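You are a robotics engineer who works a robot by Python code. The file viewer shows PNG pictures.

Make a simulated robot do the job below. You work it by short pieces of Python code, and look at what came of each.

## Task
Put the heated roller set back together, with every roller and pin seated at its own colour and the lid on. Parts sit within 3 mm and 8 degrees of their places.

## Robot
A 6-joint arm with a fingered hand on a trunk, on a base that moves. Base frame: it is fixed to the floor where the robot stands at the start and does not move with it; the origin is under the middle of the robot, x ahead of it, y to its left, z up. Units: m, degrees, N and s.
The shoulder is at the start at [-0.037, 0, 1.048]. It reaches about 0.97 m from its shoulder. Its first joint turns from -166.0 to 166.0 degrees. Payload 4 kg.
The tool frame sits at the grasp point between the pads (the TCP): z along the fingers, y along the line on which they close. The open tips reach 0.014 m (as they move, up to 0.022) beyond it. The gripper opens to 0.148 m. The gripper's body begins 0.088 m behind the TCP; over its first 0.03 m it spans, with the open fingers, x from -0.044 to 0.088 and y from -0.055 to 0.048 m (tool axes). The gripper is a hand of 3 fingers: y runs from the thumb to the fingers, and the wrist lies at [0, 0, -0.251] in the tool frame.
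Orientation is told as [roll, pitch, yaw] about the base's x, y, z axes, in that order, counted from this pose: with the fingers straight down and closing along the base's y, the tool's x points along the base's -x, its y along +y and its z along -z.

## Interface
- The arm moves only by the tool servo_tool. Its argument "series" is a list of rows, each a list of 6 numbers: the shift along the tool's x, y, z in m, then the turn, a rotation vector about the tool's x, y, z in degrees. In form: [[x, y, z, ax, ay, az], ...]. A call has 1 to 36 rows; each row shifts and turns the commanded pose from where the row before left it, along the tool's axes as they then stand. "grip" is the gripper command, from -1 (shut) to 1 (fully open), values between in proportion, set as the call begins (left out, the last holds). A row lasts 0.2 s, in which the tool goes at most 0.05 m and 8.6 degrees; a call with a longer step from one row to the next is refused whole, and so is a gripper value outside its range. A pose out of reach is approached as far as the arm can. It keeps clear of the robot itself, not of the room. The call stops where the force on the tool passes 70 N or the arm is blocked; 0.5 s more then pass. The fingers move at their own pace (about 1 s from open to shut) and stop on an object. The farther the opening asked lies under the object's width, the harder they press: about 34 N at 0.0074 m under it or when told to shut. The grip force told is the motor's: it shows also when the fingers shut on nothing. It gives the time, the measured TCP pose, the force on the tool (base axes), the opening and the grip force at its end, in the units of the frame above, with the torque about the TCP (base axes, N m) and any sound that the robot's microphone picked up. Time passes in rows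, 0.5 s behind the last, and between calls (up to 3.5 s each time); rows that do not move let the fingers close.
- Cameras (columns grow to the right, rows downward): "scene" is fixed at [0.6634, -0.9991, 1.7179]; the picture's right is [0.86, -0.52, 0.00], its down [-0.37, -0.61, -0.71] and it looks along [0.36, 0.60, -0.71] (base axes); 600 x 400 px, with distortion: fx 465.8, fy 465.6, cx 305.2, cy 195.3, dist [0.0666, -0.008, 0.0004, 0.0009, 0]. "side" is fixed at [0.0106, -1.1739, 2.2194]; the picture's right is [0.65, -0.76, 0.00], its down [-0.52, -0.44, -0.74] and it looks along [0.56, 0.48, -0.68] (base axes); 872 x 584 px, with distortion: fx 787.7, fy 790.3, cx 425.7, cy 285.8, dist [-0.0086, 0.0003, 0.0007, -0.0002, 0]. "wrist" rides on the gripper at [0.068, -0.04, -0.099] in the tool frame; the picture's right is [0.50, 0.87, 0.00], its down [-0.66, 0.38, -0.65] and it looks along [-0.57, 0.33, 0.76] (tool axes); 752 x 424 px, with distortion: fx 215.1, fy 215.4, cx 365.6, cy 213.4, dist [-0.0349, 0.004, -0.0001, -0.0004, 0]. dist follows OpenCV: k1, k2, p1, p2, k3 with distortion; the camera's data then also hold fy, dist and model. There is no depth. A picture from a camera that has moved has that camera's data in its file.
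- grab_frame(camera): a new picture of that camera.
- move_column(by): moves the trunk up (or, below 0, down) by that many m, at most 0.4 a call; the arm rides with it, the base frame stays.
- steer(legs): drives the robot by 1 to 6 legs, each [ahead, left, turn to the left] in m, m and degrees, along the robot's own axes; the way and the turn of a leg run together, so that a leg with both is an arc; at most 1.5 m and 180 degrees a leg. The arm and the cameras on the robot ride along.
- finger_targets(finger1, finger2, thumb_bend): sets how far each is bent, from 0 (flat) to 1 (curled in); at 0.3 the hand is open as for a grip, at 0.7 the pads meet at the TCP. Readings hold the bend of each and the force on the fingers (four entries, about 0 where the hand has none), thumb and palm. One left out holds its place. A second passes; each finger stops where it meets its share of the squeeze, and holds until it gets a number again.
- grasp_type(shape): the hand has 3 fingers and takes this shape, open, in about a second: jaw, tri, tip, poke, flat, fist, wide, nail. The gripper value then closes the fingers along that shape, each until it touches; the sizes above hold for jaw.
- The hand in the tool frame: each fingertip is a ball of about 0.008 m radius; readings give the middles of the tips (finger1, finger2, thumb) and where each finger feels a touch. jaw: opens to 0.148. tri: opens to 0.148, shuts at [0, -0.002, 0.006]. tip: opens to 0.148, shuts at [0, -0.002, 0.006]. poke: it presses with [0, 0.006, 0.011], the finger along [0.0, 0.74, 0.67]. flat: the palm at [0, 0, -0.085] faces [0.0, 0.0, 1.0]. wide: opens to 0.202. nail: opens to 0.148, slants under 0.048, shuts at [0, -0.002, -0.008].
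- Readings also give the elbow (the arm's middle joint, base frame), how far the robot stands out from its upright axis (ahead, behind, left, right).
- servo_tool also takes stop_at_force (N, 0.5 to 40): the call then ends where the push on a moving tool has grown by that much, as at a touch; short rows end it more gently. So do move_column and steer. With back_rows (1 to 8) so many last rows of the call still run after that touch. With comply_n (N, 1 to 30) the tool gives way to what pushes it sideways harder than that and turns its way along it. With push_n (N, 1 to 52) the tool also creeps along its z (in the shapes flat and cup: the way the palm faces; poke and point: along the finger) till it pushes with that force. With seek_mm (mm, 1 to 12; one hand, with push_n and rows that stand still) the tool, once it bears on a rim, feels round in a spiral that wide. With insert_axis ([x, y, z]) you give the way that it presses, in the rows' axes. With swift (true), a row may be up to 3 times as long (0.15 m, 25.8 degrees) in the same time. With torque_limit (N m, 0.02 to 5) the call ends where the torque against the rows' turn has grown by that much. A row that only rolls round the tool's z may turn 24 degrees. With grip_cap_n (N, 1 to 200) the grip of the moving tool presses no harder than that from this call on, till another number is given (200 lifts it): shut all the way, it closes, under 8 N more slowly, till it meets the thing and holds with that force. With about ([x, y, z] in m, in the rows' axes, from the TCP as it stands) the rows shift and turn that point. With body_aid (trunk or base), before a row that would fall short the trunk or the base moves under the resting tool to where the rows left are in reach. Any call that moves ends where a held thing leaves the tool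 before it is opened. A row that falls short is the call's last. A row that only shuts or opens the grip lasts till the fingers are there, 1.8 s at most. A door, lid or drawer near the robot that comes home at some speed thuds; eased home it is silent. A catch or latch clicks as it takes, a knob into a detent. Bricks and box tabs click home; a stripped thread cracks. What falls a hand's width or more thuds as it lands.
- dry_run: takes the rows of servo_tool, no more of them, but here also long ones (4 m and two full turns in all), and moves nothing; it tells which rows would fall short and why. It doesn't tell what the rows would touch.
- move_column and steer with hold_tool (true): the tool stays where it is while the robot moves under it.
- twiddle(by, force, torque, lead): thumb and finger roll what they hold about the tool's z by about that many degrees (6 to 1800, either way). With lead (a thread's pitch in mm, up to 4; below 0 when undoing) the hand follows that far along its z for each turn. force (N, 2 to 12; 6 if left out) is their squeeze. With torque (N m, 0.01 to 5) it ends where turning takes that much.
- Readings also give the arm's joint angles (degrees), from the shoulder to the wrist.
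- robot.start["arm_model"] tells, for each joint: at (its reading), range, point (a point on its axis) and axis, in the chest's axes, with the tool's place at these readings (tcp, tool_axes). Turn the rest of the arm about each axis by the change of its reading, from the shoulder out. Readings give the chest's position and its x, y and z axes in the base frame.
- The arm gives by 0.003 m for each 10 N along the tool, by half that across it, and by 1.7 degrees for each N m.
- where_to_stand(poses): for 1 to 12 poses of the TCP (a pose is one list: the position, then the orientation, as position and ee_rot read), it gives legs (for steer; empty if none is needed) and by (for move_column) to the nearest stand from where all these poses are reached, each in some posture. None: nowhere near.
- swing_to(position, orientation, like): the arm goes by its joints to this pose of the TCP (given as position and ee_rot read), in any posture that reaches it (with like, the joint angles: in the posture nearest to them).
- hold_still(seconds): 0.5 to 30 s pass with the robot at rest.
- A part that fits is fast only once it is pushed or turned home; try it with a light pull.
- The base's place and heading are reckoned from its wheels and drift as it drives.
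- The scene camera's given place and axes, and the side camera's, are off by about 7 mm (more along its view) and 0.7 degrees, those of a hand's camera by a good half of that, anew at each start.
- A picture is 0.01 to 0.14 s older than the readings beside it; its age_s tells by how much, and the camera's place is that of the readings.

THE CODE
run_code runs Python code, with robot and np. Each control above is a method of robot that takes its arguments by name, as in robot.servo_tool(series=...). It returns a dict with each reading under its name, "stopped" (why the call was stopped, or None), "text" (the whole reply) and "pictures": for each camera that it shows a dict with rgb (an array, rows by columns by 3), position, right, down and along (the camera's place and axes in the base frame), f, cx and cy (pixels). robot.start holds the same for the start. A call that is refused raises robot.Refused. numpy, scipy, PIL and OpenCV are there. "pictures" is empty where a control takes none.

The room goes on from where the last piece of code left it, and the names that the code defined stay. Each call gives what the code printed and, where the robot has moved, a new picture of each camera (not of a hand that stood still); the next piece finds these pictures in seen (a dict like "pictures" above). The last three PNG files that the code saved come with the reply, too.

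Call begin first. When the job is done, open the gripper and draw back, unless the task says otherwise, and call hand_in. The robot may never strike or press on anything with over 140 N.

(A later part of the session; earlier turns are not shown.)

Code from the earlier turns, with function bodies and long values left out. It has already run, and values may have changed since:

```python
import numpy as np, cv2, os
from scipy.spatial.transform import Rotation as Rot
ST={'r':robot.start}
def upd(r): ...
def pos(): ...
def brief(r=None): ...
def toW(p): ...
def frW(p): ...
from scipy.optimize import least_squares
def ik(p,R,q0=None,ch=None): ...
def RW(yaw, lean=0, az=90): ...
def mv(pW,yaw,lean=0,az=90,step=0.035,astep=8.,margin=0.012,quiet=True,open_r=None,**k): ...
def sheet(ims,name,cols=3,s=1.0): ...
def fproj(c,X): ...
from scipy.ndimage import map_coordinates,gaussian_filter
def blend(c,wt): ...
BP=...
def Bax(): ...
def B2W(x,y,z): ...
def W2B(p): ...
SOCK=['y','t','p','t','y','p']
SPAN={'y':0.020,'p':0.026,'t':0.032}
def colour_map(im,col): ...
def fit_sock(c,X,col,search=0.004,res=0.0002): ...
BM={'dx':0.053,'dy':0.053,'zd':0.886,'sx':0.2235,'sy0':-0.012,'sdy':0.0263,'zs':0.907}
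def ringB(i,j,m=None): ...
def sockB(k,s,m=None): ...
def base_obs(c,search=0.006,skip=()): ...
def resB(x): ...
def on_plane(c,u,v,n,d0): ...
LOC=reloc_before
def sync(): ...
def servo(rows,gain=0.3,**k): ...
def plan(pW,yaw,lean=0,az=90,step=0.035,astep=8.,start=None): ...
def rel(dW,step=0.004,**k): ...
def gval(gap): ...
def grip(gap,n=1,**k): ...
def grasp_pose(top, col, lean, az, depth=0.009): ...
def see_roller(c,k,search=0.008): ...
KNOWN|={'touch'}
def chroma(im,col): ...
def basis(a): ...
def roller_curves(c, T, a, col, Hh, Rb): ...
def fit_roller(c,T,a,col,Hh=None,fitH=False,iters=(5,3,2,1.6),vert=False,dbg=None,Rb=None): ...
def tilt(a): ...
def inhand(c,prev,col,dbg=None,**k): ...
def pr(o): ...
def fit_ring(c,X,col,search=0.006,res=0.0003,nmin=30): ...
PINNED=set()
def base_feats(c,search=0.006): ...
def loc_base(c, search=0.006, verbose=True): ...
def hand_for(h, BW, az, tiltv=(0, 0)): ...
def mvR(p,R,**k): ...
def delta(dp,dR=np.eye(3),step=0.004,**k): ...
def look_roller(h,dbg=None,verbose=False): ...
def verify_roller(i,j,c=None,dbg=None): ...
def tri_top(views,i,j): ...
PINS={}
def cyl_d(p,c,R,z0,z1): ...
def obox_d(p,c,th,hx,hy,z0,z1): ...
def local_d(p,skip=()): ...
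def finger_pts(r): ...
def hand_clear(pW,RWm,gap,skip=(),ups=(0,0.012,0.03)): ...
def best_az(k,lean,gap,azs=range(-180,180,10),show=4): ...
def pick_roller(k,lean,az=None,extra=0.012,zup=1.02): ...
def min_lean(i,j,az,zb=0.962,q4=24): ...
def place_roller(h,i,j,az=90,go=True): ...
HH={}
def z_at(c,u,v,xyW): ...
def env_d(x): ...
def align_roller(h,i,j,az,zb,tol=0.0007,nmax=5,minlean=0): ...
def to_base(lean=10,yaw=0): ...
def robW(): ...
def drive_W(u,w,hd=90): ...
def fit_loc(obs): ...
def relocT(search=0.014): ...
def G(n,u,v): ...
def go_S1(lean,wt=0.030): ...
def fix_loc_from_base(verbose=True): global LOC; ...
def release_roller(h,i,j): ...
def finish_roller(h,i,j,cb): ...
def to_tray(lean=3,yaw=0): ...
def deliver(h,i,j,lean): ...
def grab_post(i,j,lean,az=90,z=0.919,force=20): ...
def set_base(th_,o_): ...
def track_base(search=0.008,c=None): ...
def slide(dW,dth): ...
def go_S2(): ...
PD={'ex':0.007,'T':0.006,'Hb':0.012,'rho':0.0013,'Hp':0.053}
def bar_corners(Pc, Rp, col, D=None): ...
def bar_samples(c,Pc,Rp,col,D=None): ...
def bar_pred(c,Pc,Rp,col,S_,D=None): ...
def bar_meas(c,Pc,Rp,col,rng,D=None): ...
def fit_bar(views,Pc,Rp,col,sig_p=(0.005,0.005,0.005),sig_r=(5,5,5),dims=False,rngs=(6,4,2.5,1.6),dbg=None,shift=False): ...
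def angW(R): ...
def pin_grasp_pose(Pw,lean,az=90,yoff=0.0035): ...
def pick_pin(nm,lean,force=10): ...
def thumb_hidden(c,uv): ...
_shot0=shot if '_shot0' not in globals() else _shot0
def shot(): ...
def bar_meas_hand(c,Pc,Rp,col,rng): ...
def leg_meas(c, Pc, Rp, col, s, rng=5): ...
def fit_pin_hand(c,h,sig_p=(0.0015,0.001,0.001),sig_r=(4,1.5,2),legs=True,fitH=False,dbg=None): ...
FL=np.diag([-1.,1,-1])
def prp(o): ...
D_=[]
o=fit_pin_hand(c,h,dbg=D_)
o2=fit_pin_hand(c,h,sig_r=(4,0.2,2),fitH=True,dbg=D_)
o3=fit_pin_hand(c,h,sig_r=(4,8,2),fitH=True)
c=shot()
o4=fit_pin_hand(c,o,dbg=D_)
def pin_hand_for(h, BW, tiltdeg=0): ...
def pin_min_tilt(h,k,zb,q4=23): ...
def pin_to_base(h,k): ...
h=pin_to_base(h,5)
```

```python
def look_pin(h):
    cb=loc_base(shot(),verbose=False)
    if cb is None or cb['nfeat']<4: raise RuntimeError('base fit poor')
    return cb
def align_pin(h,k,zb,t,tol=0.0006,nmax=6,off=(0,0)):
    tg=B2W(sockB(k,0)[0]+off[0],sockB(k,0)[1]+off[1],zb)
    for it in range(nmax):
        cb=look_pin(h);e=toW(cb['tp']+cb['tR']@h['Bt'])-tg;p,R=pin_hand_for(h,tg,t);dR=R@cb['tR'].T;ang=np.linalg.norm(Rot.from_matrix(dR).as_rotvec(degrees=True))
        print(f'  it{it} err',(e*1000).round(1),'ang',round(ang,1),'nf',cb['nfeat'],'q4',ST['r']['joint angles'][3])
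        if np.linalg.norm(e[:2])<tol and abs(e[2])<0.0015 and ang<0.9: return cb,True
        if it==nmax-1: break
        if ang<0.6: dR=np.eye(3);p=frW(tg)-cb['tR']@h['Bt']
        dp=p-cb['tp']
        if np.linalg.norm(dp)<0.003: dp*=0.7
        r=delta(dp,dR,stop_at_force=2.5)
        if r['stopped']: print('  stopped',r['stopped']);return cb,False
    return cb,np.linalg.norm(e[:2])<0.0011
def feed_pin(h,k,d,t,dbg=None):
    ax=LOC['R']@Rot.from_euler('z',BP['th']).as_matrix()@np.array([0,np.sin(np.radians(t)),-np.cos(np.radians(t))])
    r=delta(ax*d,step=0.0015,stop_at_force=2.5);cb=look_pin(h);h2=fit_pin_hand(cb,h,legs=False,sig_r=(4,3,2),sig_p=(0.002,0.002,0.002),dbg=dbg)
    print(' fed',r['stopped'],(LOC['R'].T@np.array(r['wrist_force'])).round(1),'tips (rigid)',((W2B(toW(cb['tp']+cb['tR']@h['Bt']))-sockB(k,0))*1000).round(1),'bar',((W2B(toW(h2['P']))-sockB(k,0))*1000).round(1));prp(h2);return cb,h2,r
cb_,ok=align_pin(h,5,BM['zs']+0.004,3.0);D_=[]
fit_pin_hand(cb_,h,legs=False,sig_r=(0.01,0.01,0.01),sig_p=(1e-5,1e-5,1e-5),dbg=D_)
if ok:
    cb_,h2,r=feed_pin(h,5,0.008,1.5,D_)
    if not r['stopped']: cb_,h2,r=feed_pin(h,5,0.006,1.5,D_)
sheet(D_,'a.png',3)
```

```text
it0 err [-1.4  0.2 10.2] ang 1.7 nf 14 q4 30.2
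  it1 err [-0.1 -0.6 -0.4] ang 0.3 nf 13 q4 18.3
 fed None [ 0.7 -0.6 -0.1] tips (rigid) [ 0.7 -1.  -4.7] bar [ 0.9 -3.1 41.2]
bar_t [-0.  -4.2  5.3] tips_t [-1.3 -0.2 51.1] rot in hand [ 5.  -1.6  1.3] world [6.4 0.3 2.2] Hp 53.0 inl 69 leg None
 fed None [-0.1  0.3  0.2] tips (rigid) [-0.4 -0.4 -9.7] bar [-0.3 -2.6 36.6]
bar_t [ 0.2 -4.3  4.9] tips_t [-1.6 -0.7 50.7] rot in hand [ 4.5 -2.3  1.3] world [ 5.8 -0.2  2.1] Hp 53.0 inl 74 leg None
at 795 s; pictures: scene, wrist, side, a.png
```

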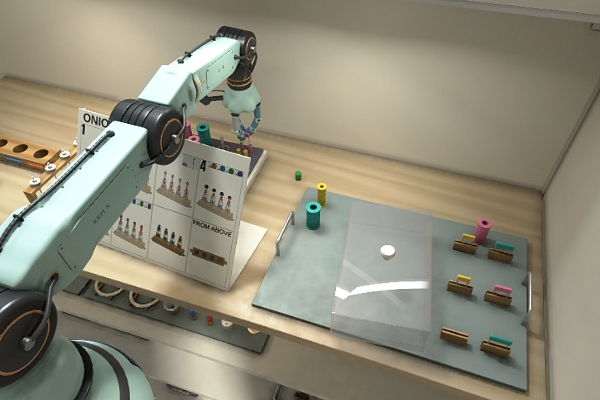

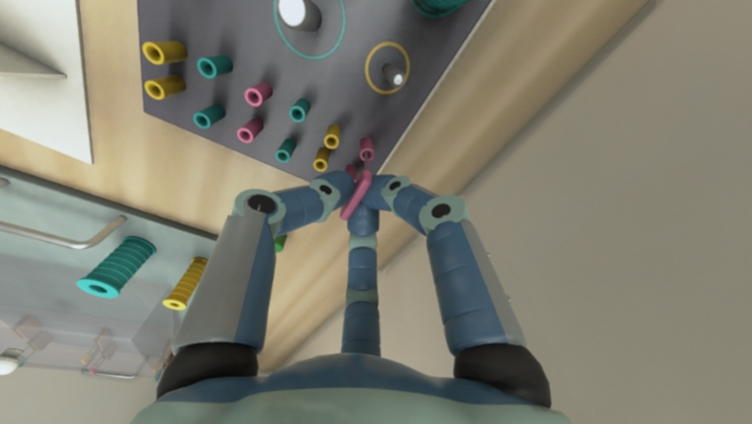

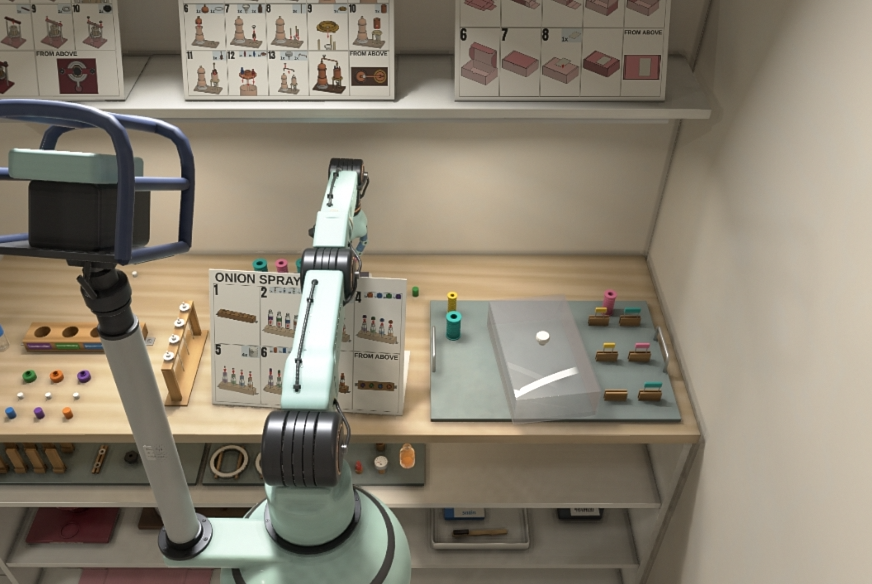

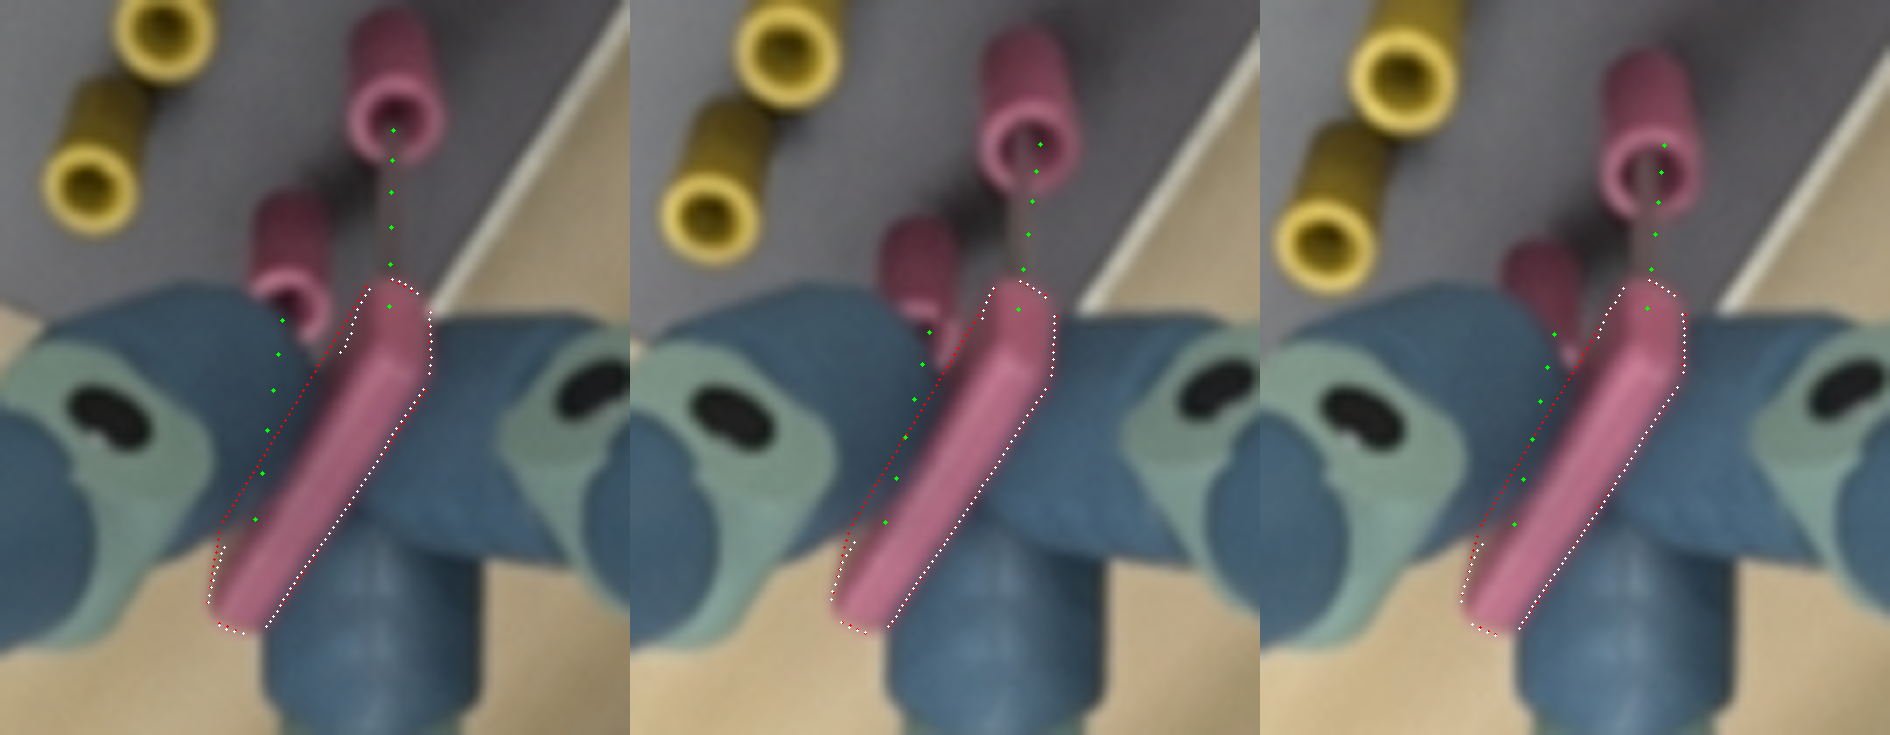

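```python
def seat_pin(h,k,cb,depth=0.019,addlean=0.0):
    bar=W2B(toW(cb['tp']+cb['tR']@h['Pt']))-sockB(k,0);tips=W2B(toW(cb['tp']+cb['tR']@h['Bt']))-sockB(k,0)
    ex,ey=Bax();d=-0.8*(bar[1]*ey)-0.5*(bar[0]+tips[0])/2*ex+np.array([0,0,min(0,-depth-tips[2])])
    dR=Rot.from_rotvec(LOC['R']@ex*np.radians(addlean)).as_matrix()
    r=delta(LOC['R']@d,dR,step=0.0015,stop_at_force=3);cb=look_pin(h)
    print(' lowered',r['stopped'],(LOC['R'].T@np.array(r['wrist_force'])).round(1),'bar',((W2B(toW(cb['tp']+cb['tR']@h['Pt']))-sockB(k,0))*1000).round(1),'q4',r['joint angles'][3]);return cb
def release_pin(k,gap=0.017,lean_up=0.0):
    grip(gap,n=3);c1=shot();ex,ey=Bax()
    delta(LOC['R']@np.array([0,0,0.022]),Rot.from_rotvec(LOC['R']@ex*np.radians(lean_up)).as_matrix(),step=0.004,stop_at_force=3)
    PINNED.add(k);grip(0.045,n=1);c2=loc_base(shot(),verbose=False)
    rel([0,-0.02,0.03],step=0.012);return c1,c2
def measure_pin(views,k,dbg=None):
    Rp=LOC['R']@Rot.from_euler('z',BP['th']).as_matrix()
    o=fit_bar(views,frW(B2W(*sockB(k,0)[:2],BM['zd']+0.047)),Rp,SOCK[k],sig_p=(0.003,0.003,0.008),sig_r=(3,2,2),dbg=dbg,rngs=(4,2.5,1.6))
    b=W2B(toW(o['P']))-[*sockB(k,0)[:2],BM['zd']];print(' pin',k,SOCK[k],'bar centre rel. socket foot mm',(b*1000).round(1),'rot',Rot.from_matrix(Rp.T@o['R']).as_rotvec(degrees=True).round(1),o['n'],o['inl']);return o
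cb_=seat_pin(h,5,cb_,addlean=1.2)
c1,c2=release_pin(5,lean_up=1.0)
mv((0.72,0.72,1.0),60,4,90);c3=loc_base(shot())
D_=[];measure_pin([c2,c3],5,D_);sheet(D_,'a.png',2)
```

```text
lowered None [ 0.4 -0.7  0.4] bar [ 0.8 -0.3 26.7] q4 24.5
 base fit 12 / 16 med px 0.14 shift mm [-0.4  0.4 -0.1] rot [-0.   -0.06 -0.13]
 pin 5 p bar centre rel. socket foot mm [ 0.1 -3.2 48.9] rot [ 5.2 -0.5  0.2] [73, 79] 149
at 805 s; pictures: scene, wrist, side, a.png
```

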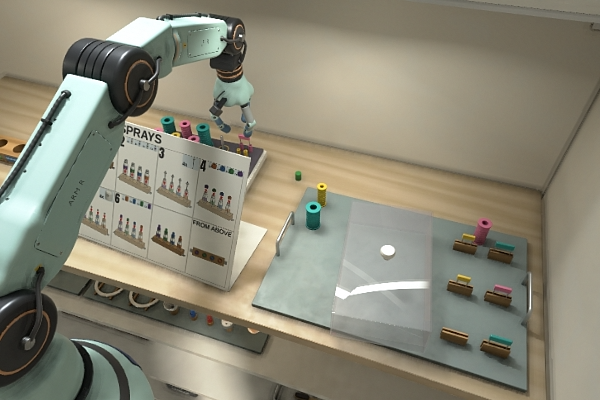

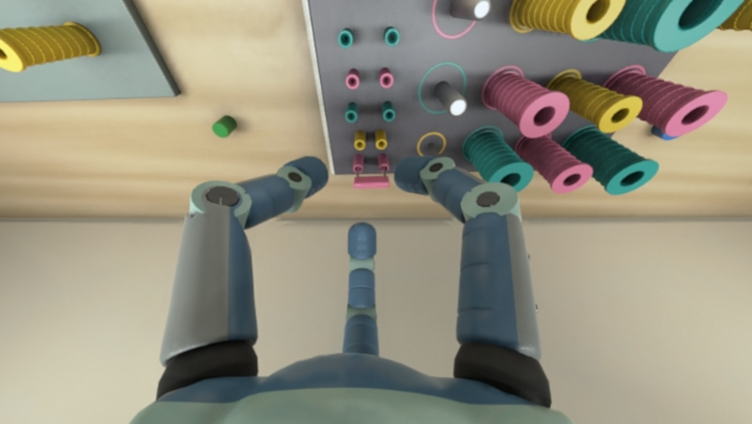

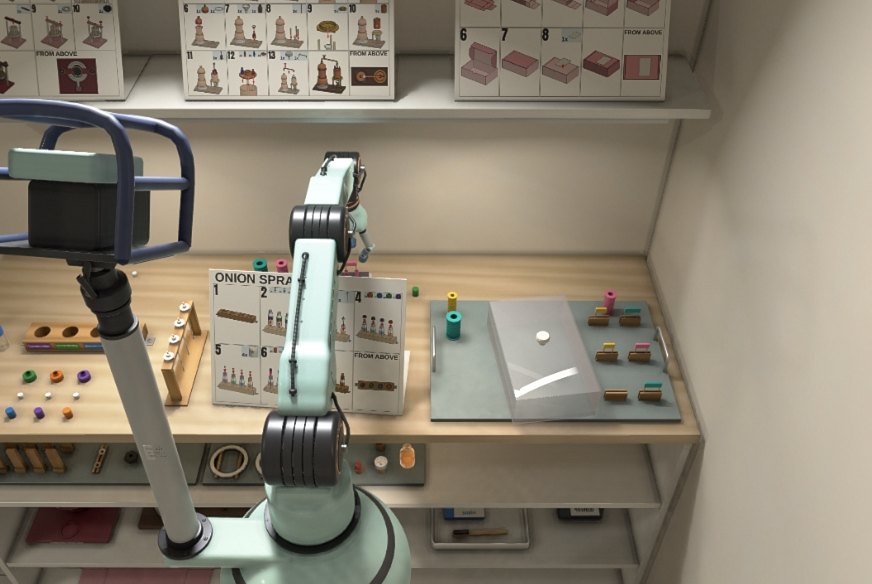

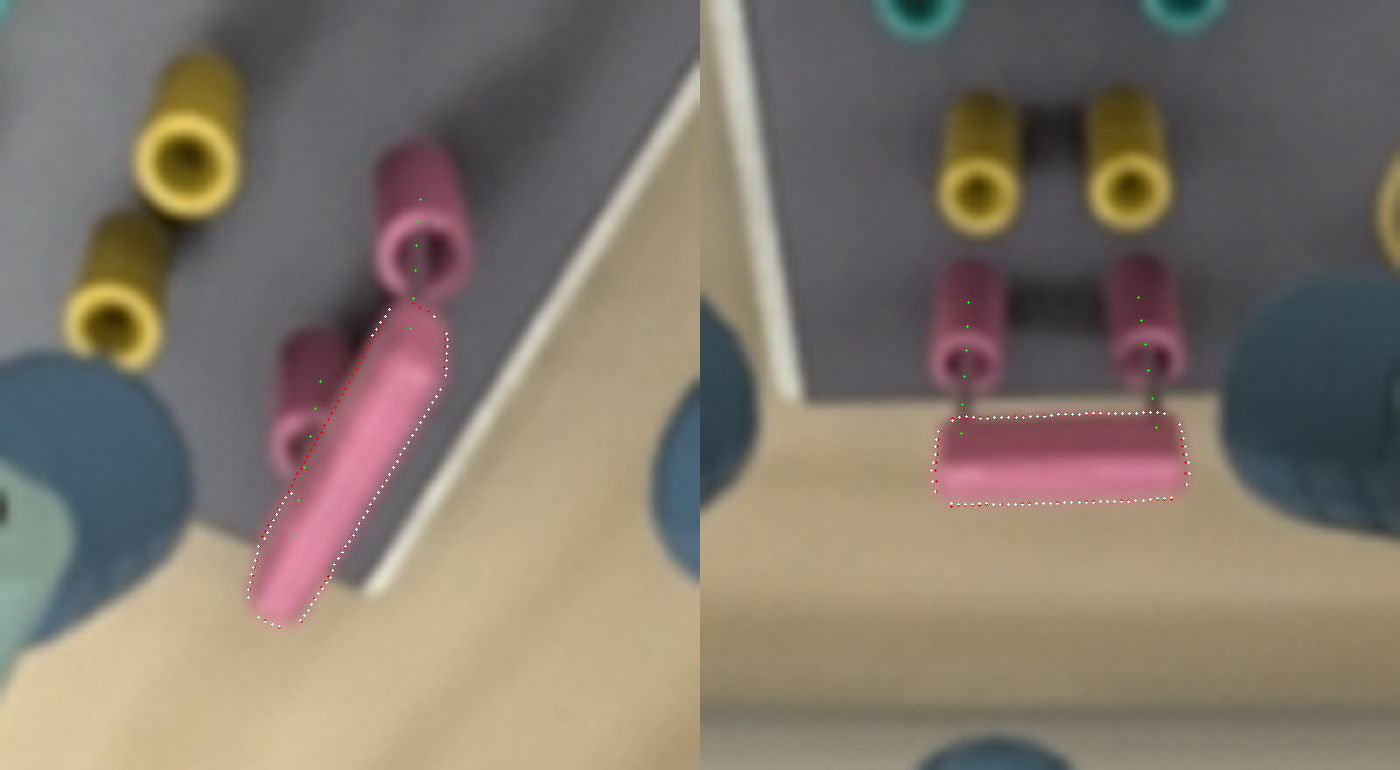

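```python
ZB=0.0489
def over_pin(k,lean,yoff,dz=0.0):
    # TCP pose with the upright pin's grip at tool y = -yoff
    az=90+np.degrees(BP['th']);R=RW(az-90,lean,az)
    return frW(B2W(*sockB(k,0)[:2],BM['zd']+ZB+dz))-R@np.array([0,-yoff,0.006]),R
def servo_to(p,R,tol=0.0005,ztol=0.001,nmax=6,gain=0.7,force=2.5,verbose=True):
    for it in range(nmax):
        cb=look_pin(None);e=p-cb['tp'];dR=R@cb['tR'].T;ang=np.linalg.norm(Rot.from_matrix(dR).as_rotvec(degrees=True))
        eB=W2B(toW(cb['tp']))-W2B(toW(p))
        if verbose: print('  err B',(eB*1000).round(1),'ang',round(ang,1))
        if (abs(eB[1])<tol and abs(eB[0])<2*tol and abs(eB[2])<ztol) or it==nmax-1: return cb,eB
        r=delta(e*(gain if np.linalg.norm(e)<0.003 else 1),dR if ang>0.7 else np.eye(3),step=0.002,stop_at_force=force)
        if r['stopped']: print('  stopped',r['stopped']);return cb,eB
def pin_now(k,cb=None,dbg=None,y0=0.0):
    cb=cb or look_pin(None);Rp=LOC['R']@Rot.from_euler('z',BP['th']).as_matrix()
    P0=frW(B2W(sockB(k,0)[0],sockB(k,0)[1]+y0,BM['zd']+ZB));hh={'Pt':cb['tR'].T@(P0-cb['tp']),'Rt':cb['tR'].T@Rp,'col':SOCK[k]}
    best=None
    for dy in(-0.0025,0,0.0025):
        hh['Pt']=cb['tR'].T@(P0+Rp[:,1]*dy-cb['tp']);hh['Rt']=cb['tR'].T@Rp@Rot.from_euler('x',-dy/0.04).as_matrix()
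        o=fit_pin_hand(cb,hh,legs=False,sig_p=(0.0006,0.003,0.0002),sig_r=(1,0.5,1))
        if best is None or o['inl']>best[0]['inl']: best=(o,dict(hh))
    o=best[0]
    if dbg is not None: fit_pin_hand(cb,best[1],legs=False,sig_p=(0.0006,0.003,0.0002),sig_r=(1,0.5,1),dbg=dbg)
    b=W2B(toW(o['P']))-[*sockB(k,0)[:2],BM['zd']];print('  pin',k,'bar at',(b*1000).round(1),'inl',o['inl']);return b
grip(0.030);p,R=over_pin(5,5,0.0058)
mvR(p+[0,0,0.04],R);servo_to(p+[0,0,0.022],R,tol=0.001,ztol=0.002);cb_,e=servo_to(p,R,tol=0.0008);D_=[];pin_now(5,cb_,D_)
p,R=over_pin(5,5,0.0042);cb_,e=servo_to(p,R,tol=0.0005)
r=grip(0,n=3,grip_cap_n=4);r=grip(0,n=1,grip_cap_n=8);print(r['finger_gap'],r['finger forces'],r['wrist_force']);cb_=look_pin(None);z0=cb_['tp'][2];pin_now(5,cb_,D_)
r=rel([0,0,-0.004],step=0.0005,stop_at_force=3,gain=0);r2=upd(robot.hold_still(seconds=0.5));cb_=look_pin(None);print('press',r['stopped'],r['wrist_force'],r2.get('mean force'),'sank',(z0-cb_['tp'][2])*1000);pin_now(5,cb_,D_);sheet(D_,'a.png',3)
```

```text
err B [-0.9 -0.2 18.2] ang 0.3
  err B [-0.2  0.8  0.2] ang 0.3
  err B [-0.2  0.8 22.3] ang 0.3
  err B [0.9 1.4 0. ] ang 0.4
  err B [-0.2 -0.2  0.2] ang 0.5
Traceback (most recent call last):
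  File "code70", line 21, in pin_now
    o=fit_pin_hand(cb,hh,legs=False,sig_p=(0.0006,0.003,0.0002),sig_r=(1,0.5,1))
  File "code66", line 54, in fit_pin_hand
    x=least_squares(full,x,x_scale=1e-3).x
      ~~~~~~~~~~~~~^^^^^^^^^^^^^^^^^^^^^
  File "code66", line 49, in full
    P_,R_,Hp=un(x);r=((bar_pred(c,P_,R_,col,S_)-M)*N).sum(1);sc_=max(0.4,rng/4);r=np.sign(r)*sc_*np.sqrt(np.log1p((r/sc_)**2))/0.6;ex=[]
                       ~~~~~~~~^^^^^^^^^^^^^^^^
  File "code64", line 17, in bar_pred
    X=K[A]*(1-t)+K[B]*t;dep=(X-c['position'])@c['along'];return fproj(c,X)+N*(D['rho']*c['f']/dep)[:,None]
      ~^^^
IndexError: arrays used as indices must be of integer (or boolean) type
at 814 s; pictures: scene, wrist, side
```

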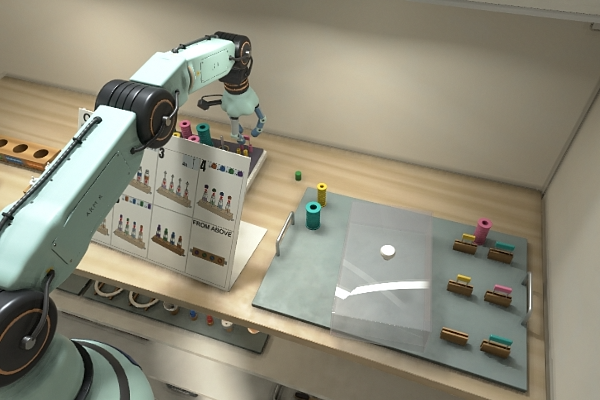

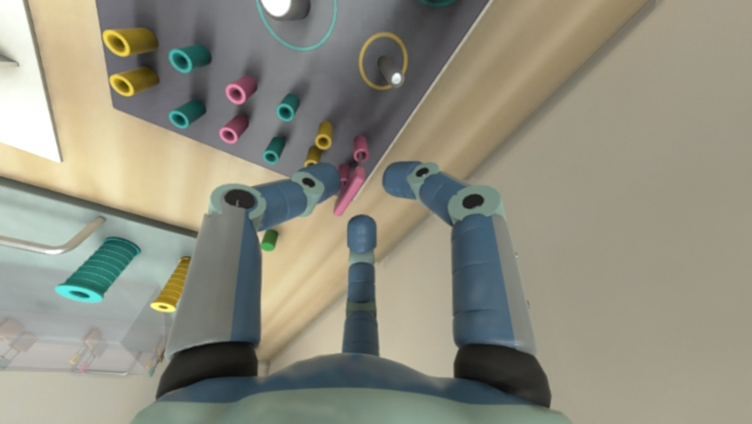

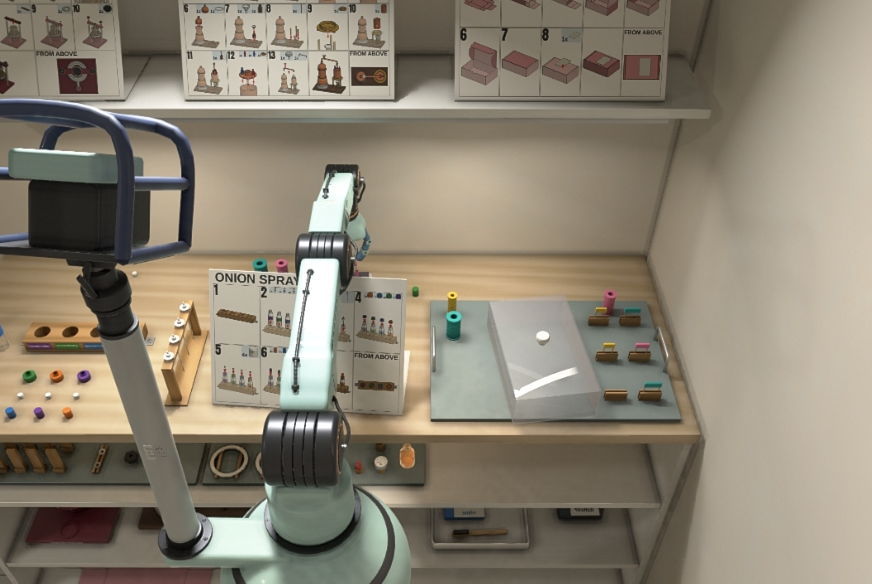

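```python
def pin_now(k,cb=None,dbg=None,y0=0.0):
    cb=cb or look_pin(None);Rp=LOC['R']@Rot.from_euler('z',BP['th']).as_matrix()
    P0=frW(B2W(sockB(k,0)[0],sockB(k,0)[1]+y0,BM['zd']+ZB));best=None
    for dy in(-0.003,-0.001,0.001,0.003):
        hh={'Pt':cb['tR'].T@(P0+Rp[:,1]*dy-cb['tp']),'Rt':cb['tR'].T@Rp@Rot.from_euler('x',-dy/0.04).as_matrix(),'col':SOCK[k]}
        try: o=fit_pin_hand(cb,hh,legs=False,sig_p=(0.0006,0.003,0.0002),sig_r=(1,0.5,1))
        except Exception: continue
        if best is None or o['inl']>best[0]['inl']: best=(o,hh)
    o=best[0]
    if dbg is not None: fit_pin_hand(cb,best[1],legs=False,sig_p=(0.0006,0.003,0.0002),sig_r=(1,0.5,1),dbg=dbg)
    b=W2B(toW(o['P']))-[*sockB(k,0)[:2],BM['zd']];print('  pin',k,'bar at',(b*1000).round(1),'inl',o['inl']);return b
D_=[];pin_now(5,None,D_)
p,R=over_pin(5,5,0.0042);cb_,e=servo_to(p,R,tol=0.0005)
r=grip(0,n=3,grip_cap_n=4);r=grip(0,n=1,grip_cap_n=8);print(r['finger_gap'],r['finger forces'],r['wrist_force']);cb_=look_pin(None);z0=cb_['tp'][2];pin_now(5,cb_,D_)
r=rel([0,0,-0.004],step=0.0005,stop_at_force=3,gain=0);r2=upd(robot.hold_still(seconds=0.5));cb_=look_pin(None);print('press',r['stopped'],r['wrist_force'],r2.get('mean force'),'sank',(z0-cb_['tp'][2])*1000);pin_now(5,cb_,D_);sheet(D_,'a.png',3)
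```

```text
pin 5 bar at [ 0.1 -3.  48.9] inl 79
  err B [-0.2  1.4  0.4] ang 0.5
  err B [ 0.1  0.8 -0.2] ang 0.5
  err B [ 0.1 -0.  -0.2] ang 0.5
0.0044 [6.7, 6.6, 0.0, 0.0, 9.2, 0.0] [-0.4, -0.3, -0.7]
  pin 5 bar at [ 0.4  1.  49. ] inl 75
  extra: {'stopped in row 7': "the force on the tool changed by as much as was asked; the commanded pose now lies on the row's line, as far along as the tool got"}
press stopped in row 7: the force on the tool changed by as much as was asked; the commanded pose now lies on the row's line, as far along as the tool got [0.3, -0.2, 0.3] [-0.35, -1.16, 0.23] sank 0.6411278035010071
  pin 5 bar at [-0.8  0.8 48.9] inl 78
at 820 s; pictures: scene, wrist, side, a.png
```

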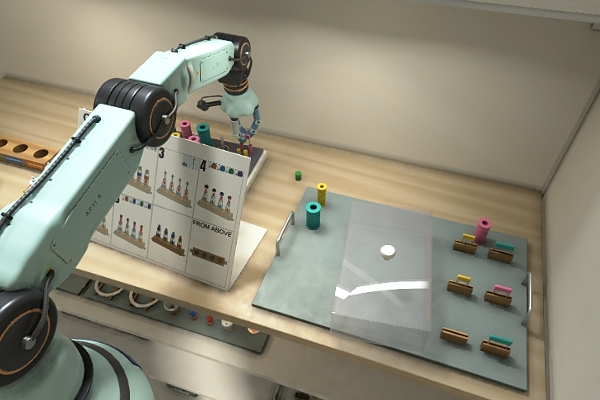

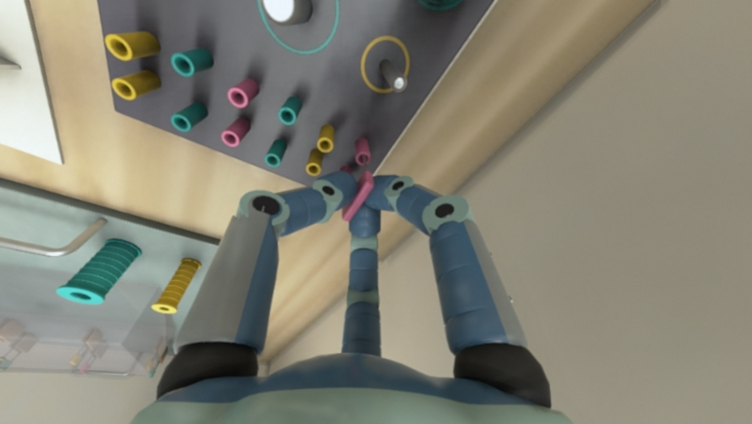

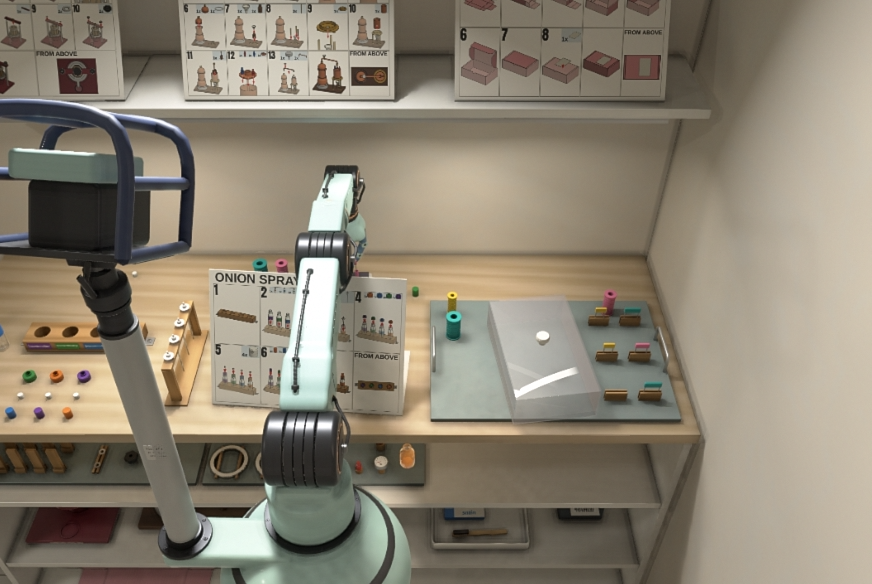

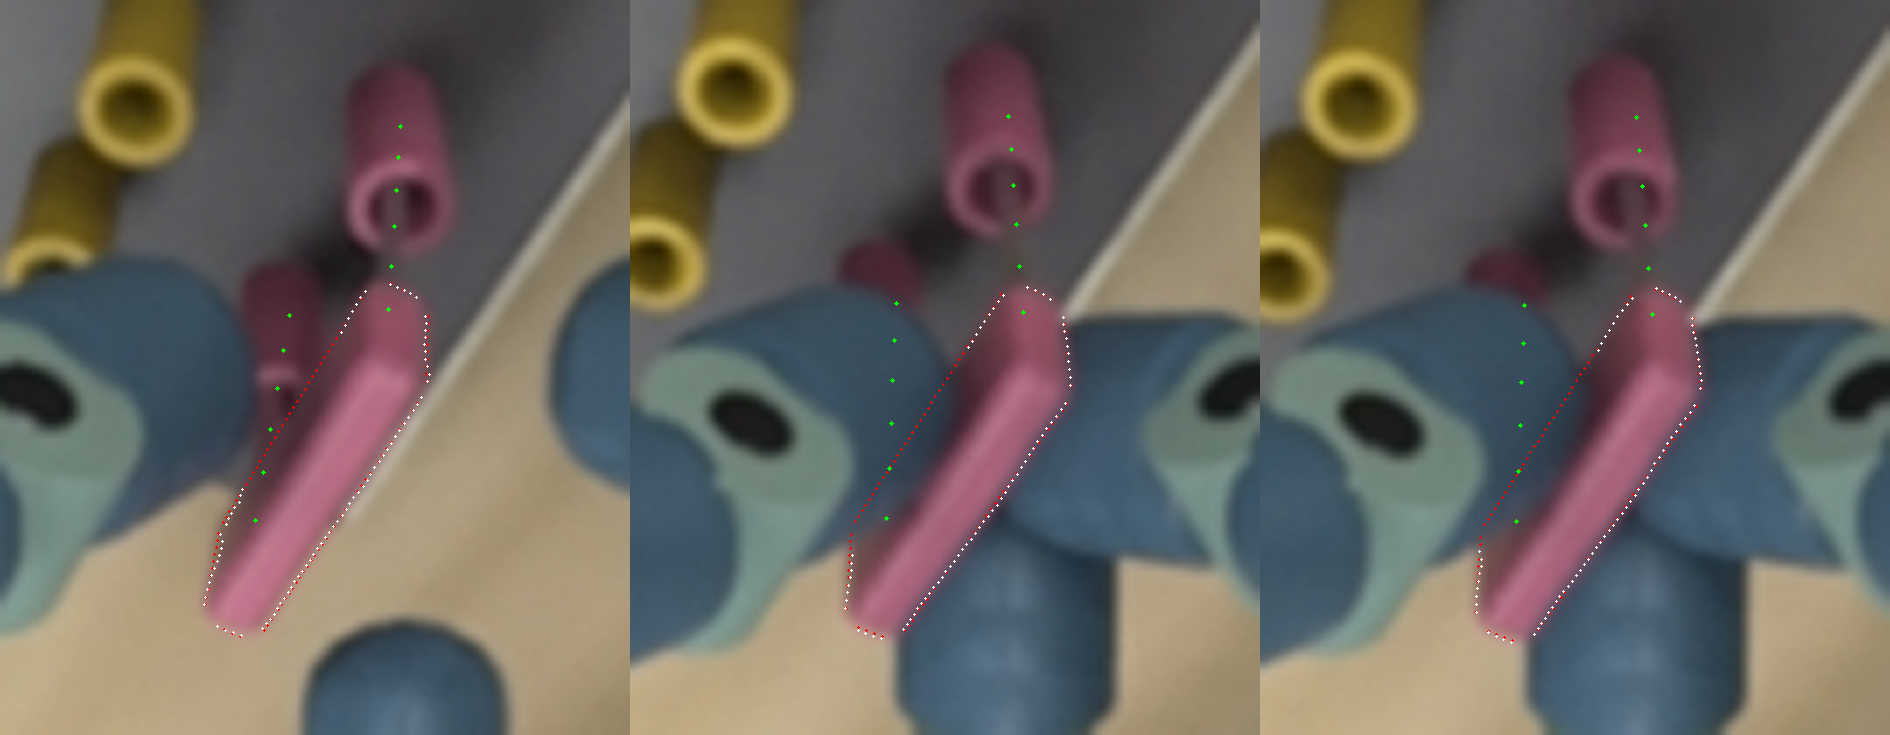

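```python
KNOWN|={'stopped in row %d'%i for i in range(1,37)}
r=grip(0,n=1,grip_cap_n=14)
r=rel([0,0,-0.008],step=0.0005,stop_at_force=8,gain=0);print([l for l in r['text'].split('\n') if 'sound' in l or 'stopped' in l],r['wrist_force']);cb_=look_pin(None);print('sank',(z0-cb_['tp'][2])*1000);pin_now(5,cb_)
r=grip(0,n=2,grip_cap_n=2);print(r['finger_gap'],r['finger forces']);pin_now(5)
r=grip(0.0135,n=4);print(r['finger_gap'],r['finger forces'],r['fingertips'],r.get('touch'));cb_=look_pin(None);b=pin_now(5,cb_);print('hand y',(W2B(toW(cb_['tp']+cb_['tR']@[0,-0.0037,0.006]))-sockB(5,0))*1000)
r=grip(0.019,n=4);print(r['finger_gap']);pin_now(5)
upd(robot.hold_still(seconds=3));D_=[];pin_now(5,None,D_);sheet(D_,'a.png',1)
```

```text
["stopped in row 11: the force on the tool changed by as much as was asked; the commanded pose now lies on the row's line, as far along as the tool got"] [-0.9, -1.0, 1.2]
sank 1.7172682099981795
  pin 5 bar at [ 0.   0.6 48.9] inl 75
0.0046 [5.0, 5.2, 0.1, 0.0, 6.0, 0.0]
  pin 5 bar at [ 0.   0.4 48.9] inl 78
0.012 [0.0, 0.1, 0.1, 0.0, 0.1, 0.0] [[0.0132, 0.0078, 0.0055], [-0.0136, 0.0066, 0.006], [-0.0001, -0.0144, 0.0063]] None
  pin 5 bar at [ 0.1  0.7 49. ] inl 84
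hand y [ 0.0699  0.146  24.0105]
0.0174
  pin 5 bar at [ 0.1 -2.3 48.9] inl 80
  pin 5 bar at [ 0.  -2.3 48.9] inl 79
at 830 s; pictures: scene, wrist, side, a.png
```

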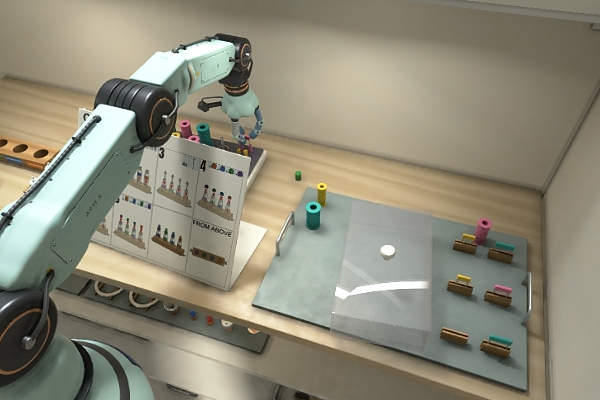

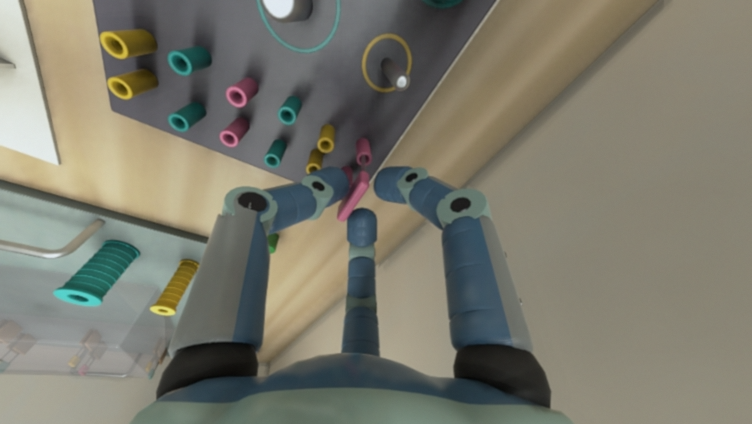

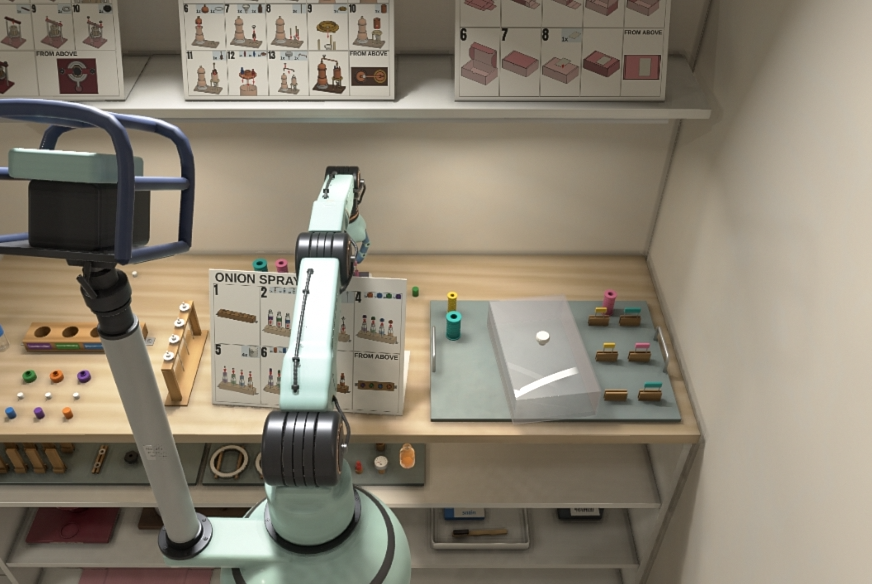

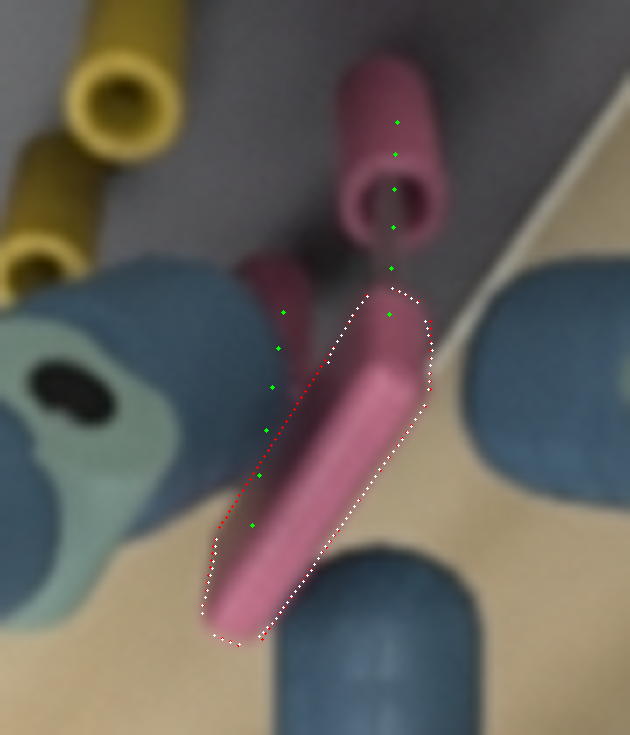

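```python
ex,ey=Bax()
r=grip(0.0135,n=4);b=pin_now(5)
for it in range(4):
    if 1.2e-3<b[1]<2.1e-3: break
    rel(ey*(0.0016-b[1])*0.7,step=0.0003,gain=0);b=pin_now(5)
r=grip(0.020,n=4);pin_now(5);r=grip(0.028,n=3);upd(robot.hold_still(seconds=3));pin_now(5)
```

```text
pin 5 bar at [ 0.2  0.  48.9] inl 84
  pin 5 bar at [-0.   2.  48.9] inl 81
  pin 5 bar at [ 0.8  2.  49. ] inl 95
  pin 5 bar at [ 0.8  2.  48.9] inl 103
at 838 s; pictures: scene, wrist, side
```

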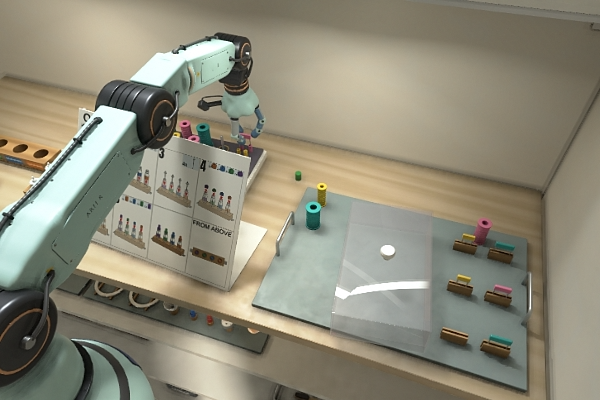

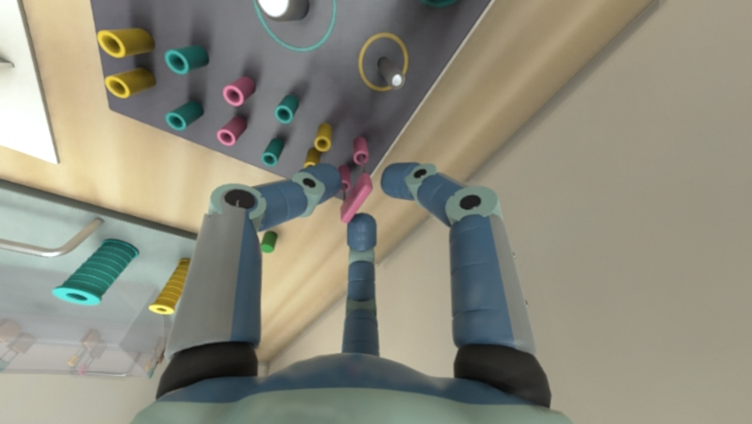

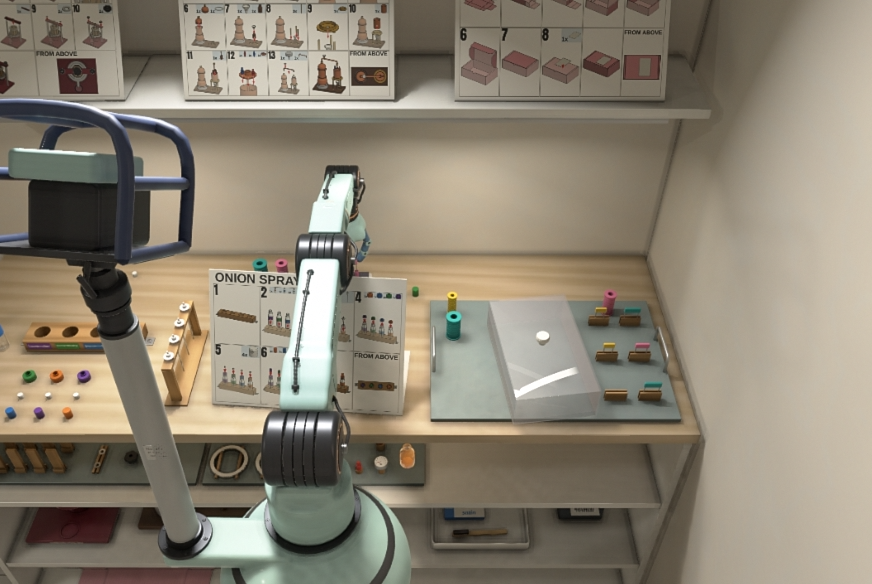

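```python
_local_old=local_d
def local_d(p,skip=()):
    if p[0]>0.85: return _local_old(p,skip)
    keep=set(PINNED);PINNED.clear()
    try: d,k=_local_old(p,skip)
    finally: PINNED.update(keep)
    for n in keep:
        if ('s',n) in skip: continue
        x,y,_=sockB(n,0);dd=obox_d(p,B2W(x,y+0.002,0),BP['th'],SPAN[SOCK[n]]/2+0.003,0.0032,0.9,BM['zd']+ZB+0.007)
        if dd<d: d,k=dd,('pin',n)
    return d,k
def pin_grasp_pose(Pw,lean,az=90,yoff=0.0038):
    R=LOC['R'].T@RW(az-90,lean,az);return np.array(Pw)-R@np.array([0,-yoff,0.006+0.002])
for k,ln in[(4,0),(4,3)]:
    p,R=over_pin(k,ln,0.0042-0.0015,0.0025);print(k,ln,[(g,round(hand_clear(toW(p),LOC['R'].T@R,g,skip=(('s',k),))[0]*1000,1)) for g in(0.006,0.0135,0.018,0.022)])
delta(np.array([0,0,0.022]),step=0.004,stop_at_force=3);rel([0,-0.025,0.045],step=0.012)
def go_S2():
    mv((1.03,0.55,1.04),0);mv((robW()[0]+0.25,0.38,1.10),0)
    drive_W(1.10,0.0);mv((1.28,0.42,1.04),60);return relocT()
to_tray();go_S2()
for nm in ('Y1','Y2'):
    g=pin_grasp_pose([*PINS[nm]['c'][:2],0.912],0);print(nm,hand_clear(g,LOC['R'].T@RW(0),0.028,skip=(nm,)))
h=pick_pin('Y2',1);c=shot();D_=[];print('pre',(h['Pt']*1000).round(1));h=fit_pin_hand(c,h,sig_p=(0.001,0.0015,0.0004),dbg=D_);prp(h);sheet(D_,'a.png',1)
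```

```text
4 0 [(0.006, np.float64(3.7)), (0.0135, np.float64(3.0)), (0.018, np.float64(2.9)), (0.022, np.float64(3.2))]
4 3 [(0.006, np.float64(4.3)), (0.0135, np.float64(3.7)), (0.018, np.float64(3.5)), (0.022, np.float64(3.8))]
 drive: None [ 1.1886 -6.5613 -0.51  ]
 drove to [ 1.0969 -0.0026 89.1671] None 
reloc failed 0
Y1 (np.float64(-0.0010458029241501594), 'p2')
Y2 (np.float64(0.019043132007732194), 'hY2')
 clearance (np.float64(0.019284410142856638), 'hY2')
 seen off [-1.8 -0.1 -0.2] [3.9 0.  0.8] [58] 40
 pregrasp err [ 0.6 -0.3 24.2] [53] 51
 pregrasp err [-1.6 -0.4  0.3] [52] 49
 pregrasp err [-0.4 -0.   0.1] [52] 49
 gap 0.006 [8.8, 8.6, 0.0, 0.0, 10.2, 0.0] [[0.0062, 0.0045, 0.0053], [-0.0052, 0.0049, 0.0052], [-0.0001, -0.012, 0.0062]] [[0.003, 0.0013, 0.0053], [-0.0043, 0.0021, 0.0052], [0.0004, -0.0063, 0.0062]] [-0.4, -0.4, 0.6]
pre [-0.4 -3.8  8.1]
bar_t [-1.4 -3.2  8.1] tips_t [ 1.2 -1.6 54. ] rot in hand [2.  3.3 1.1] world [3.1 3.1 1.2] Hp 53.0 inl 31 leg (50.5, True)
at 870 s; pictures: scene, wrist, side, a.png
```

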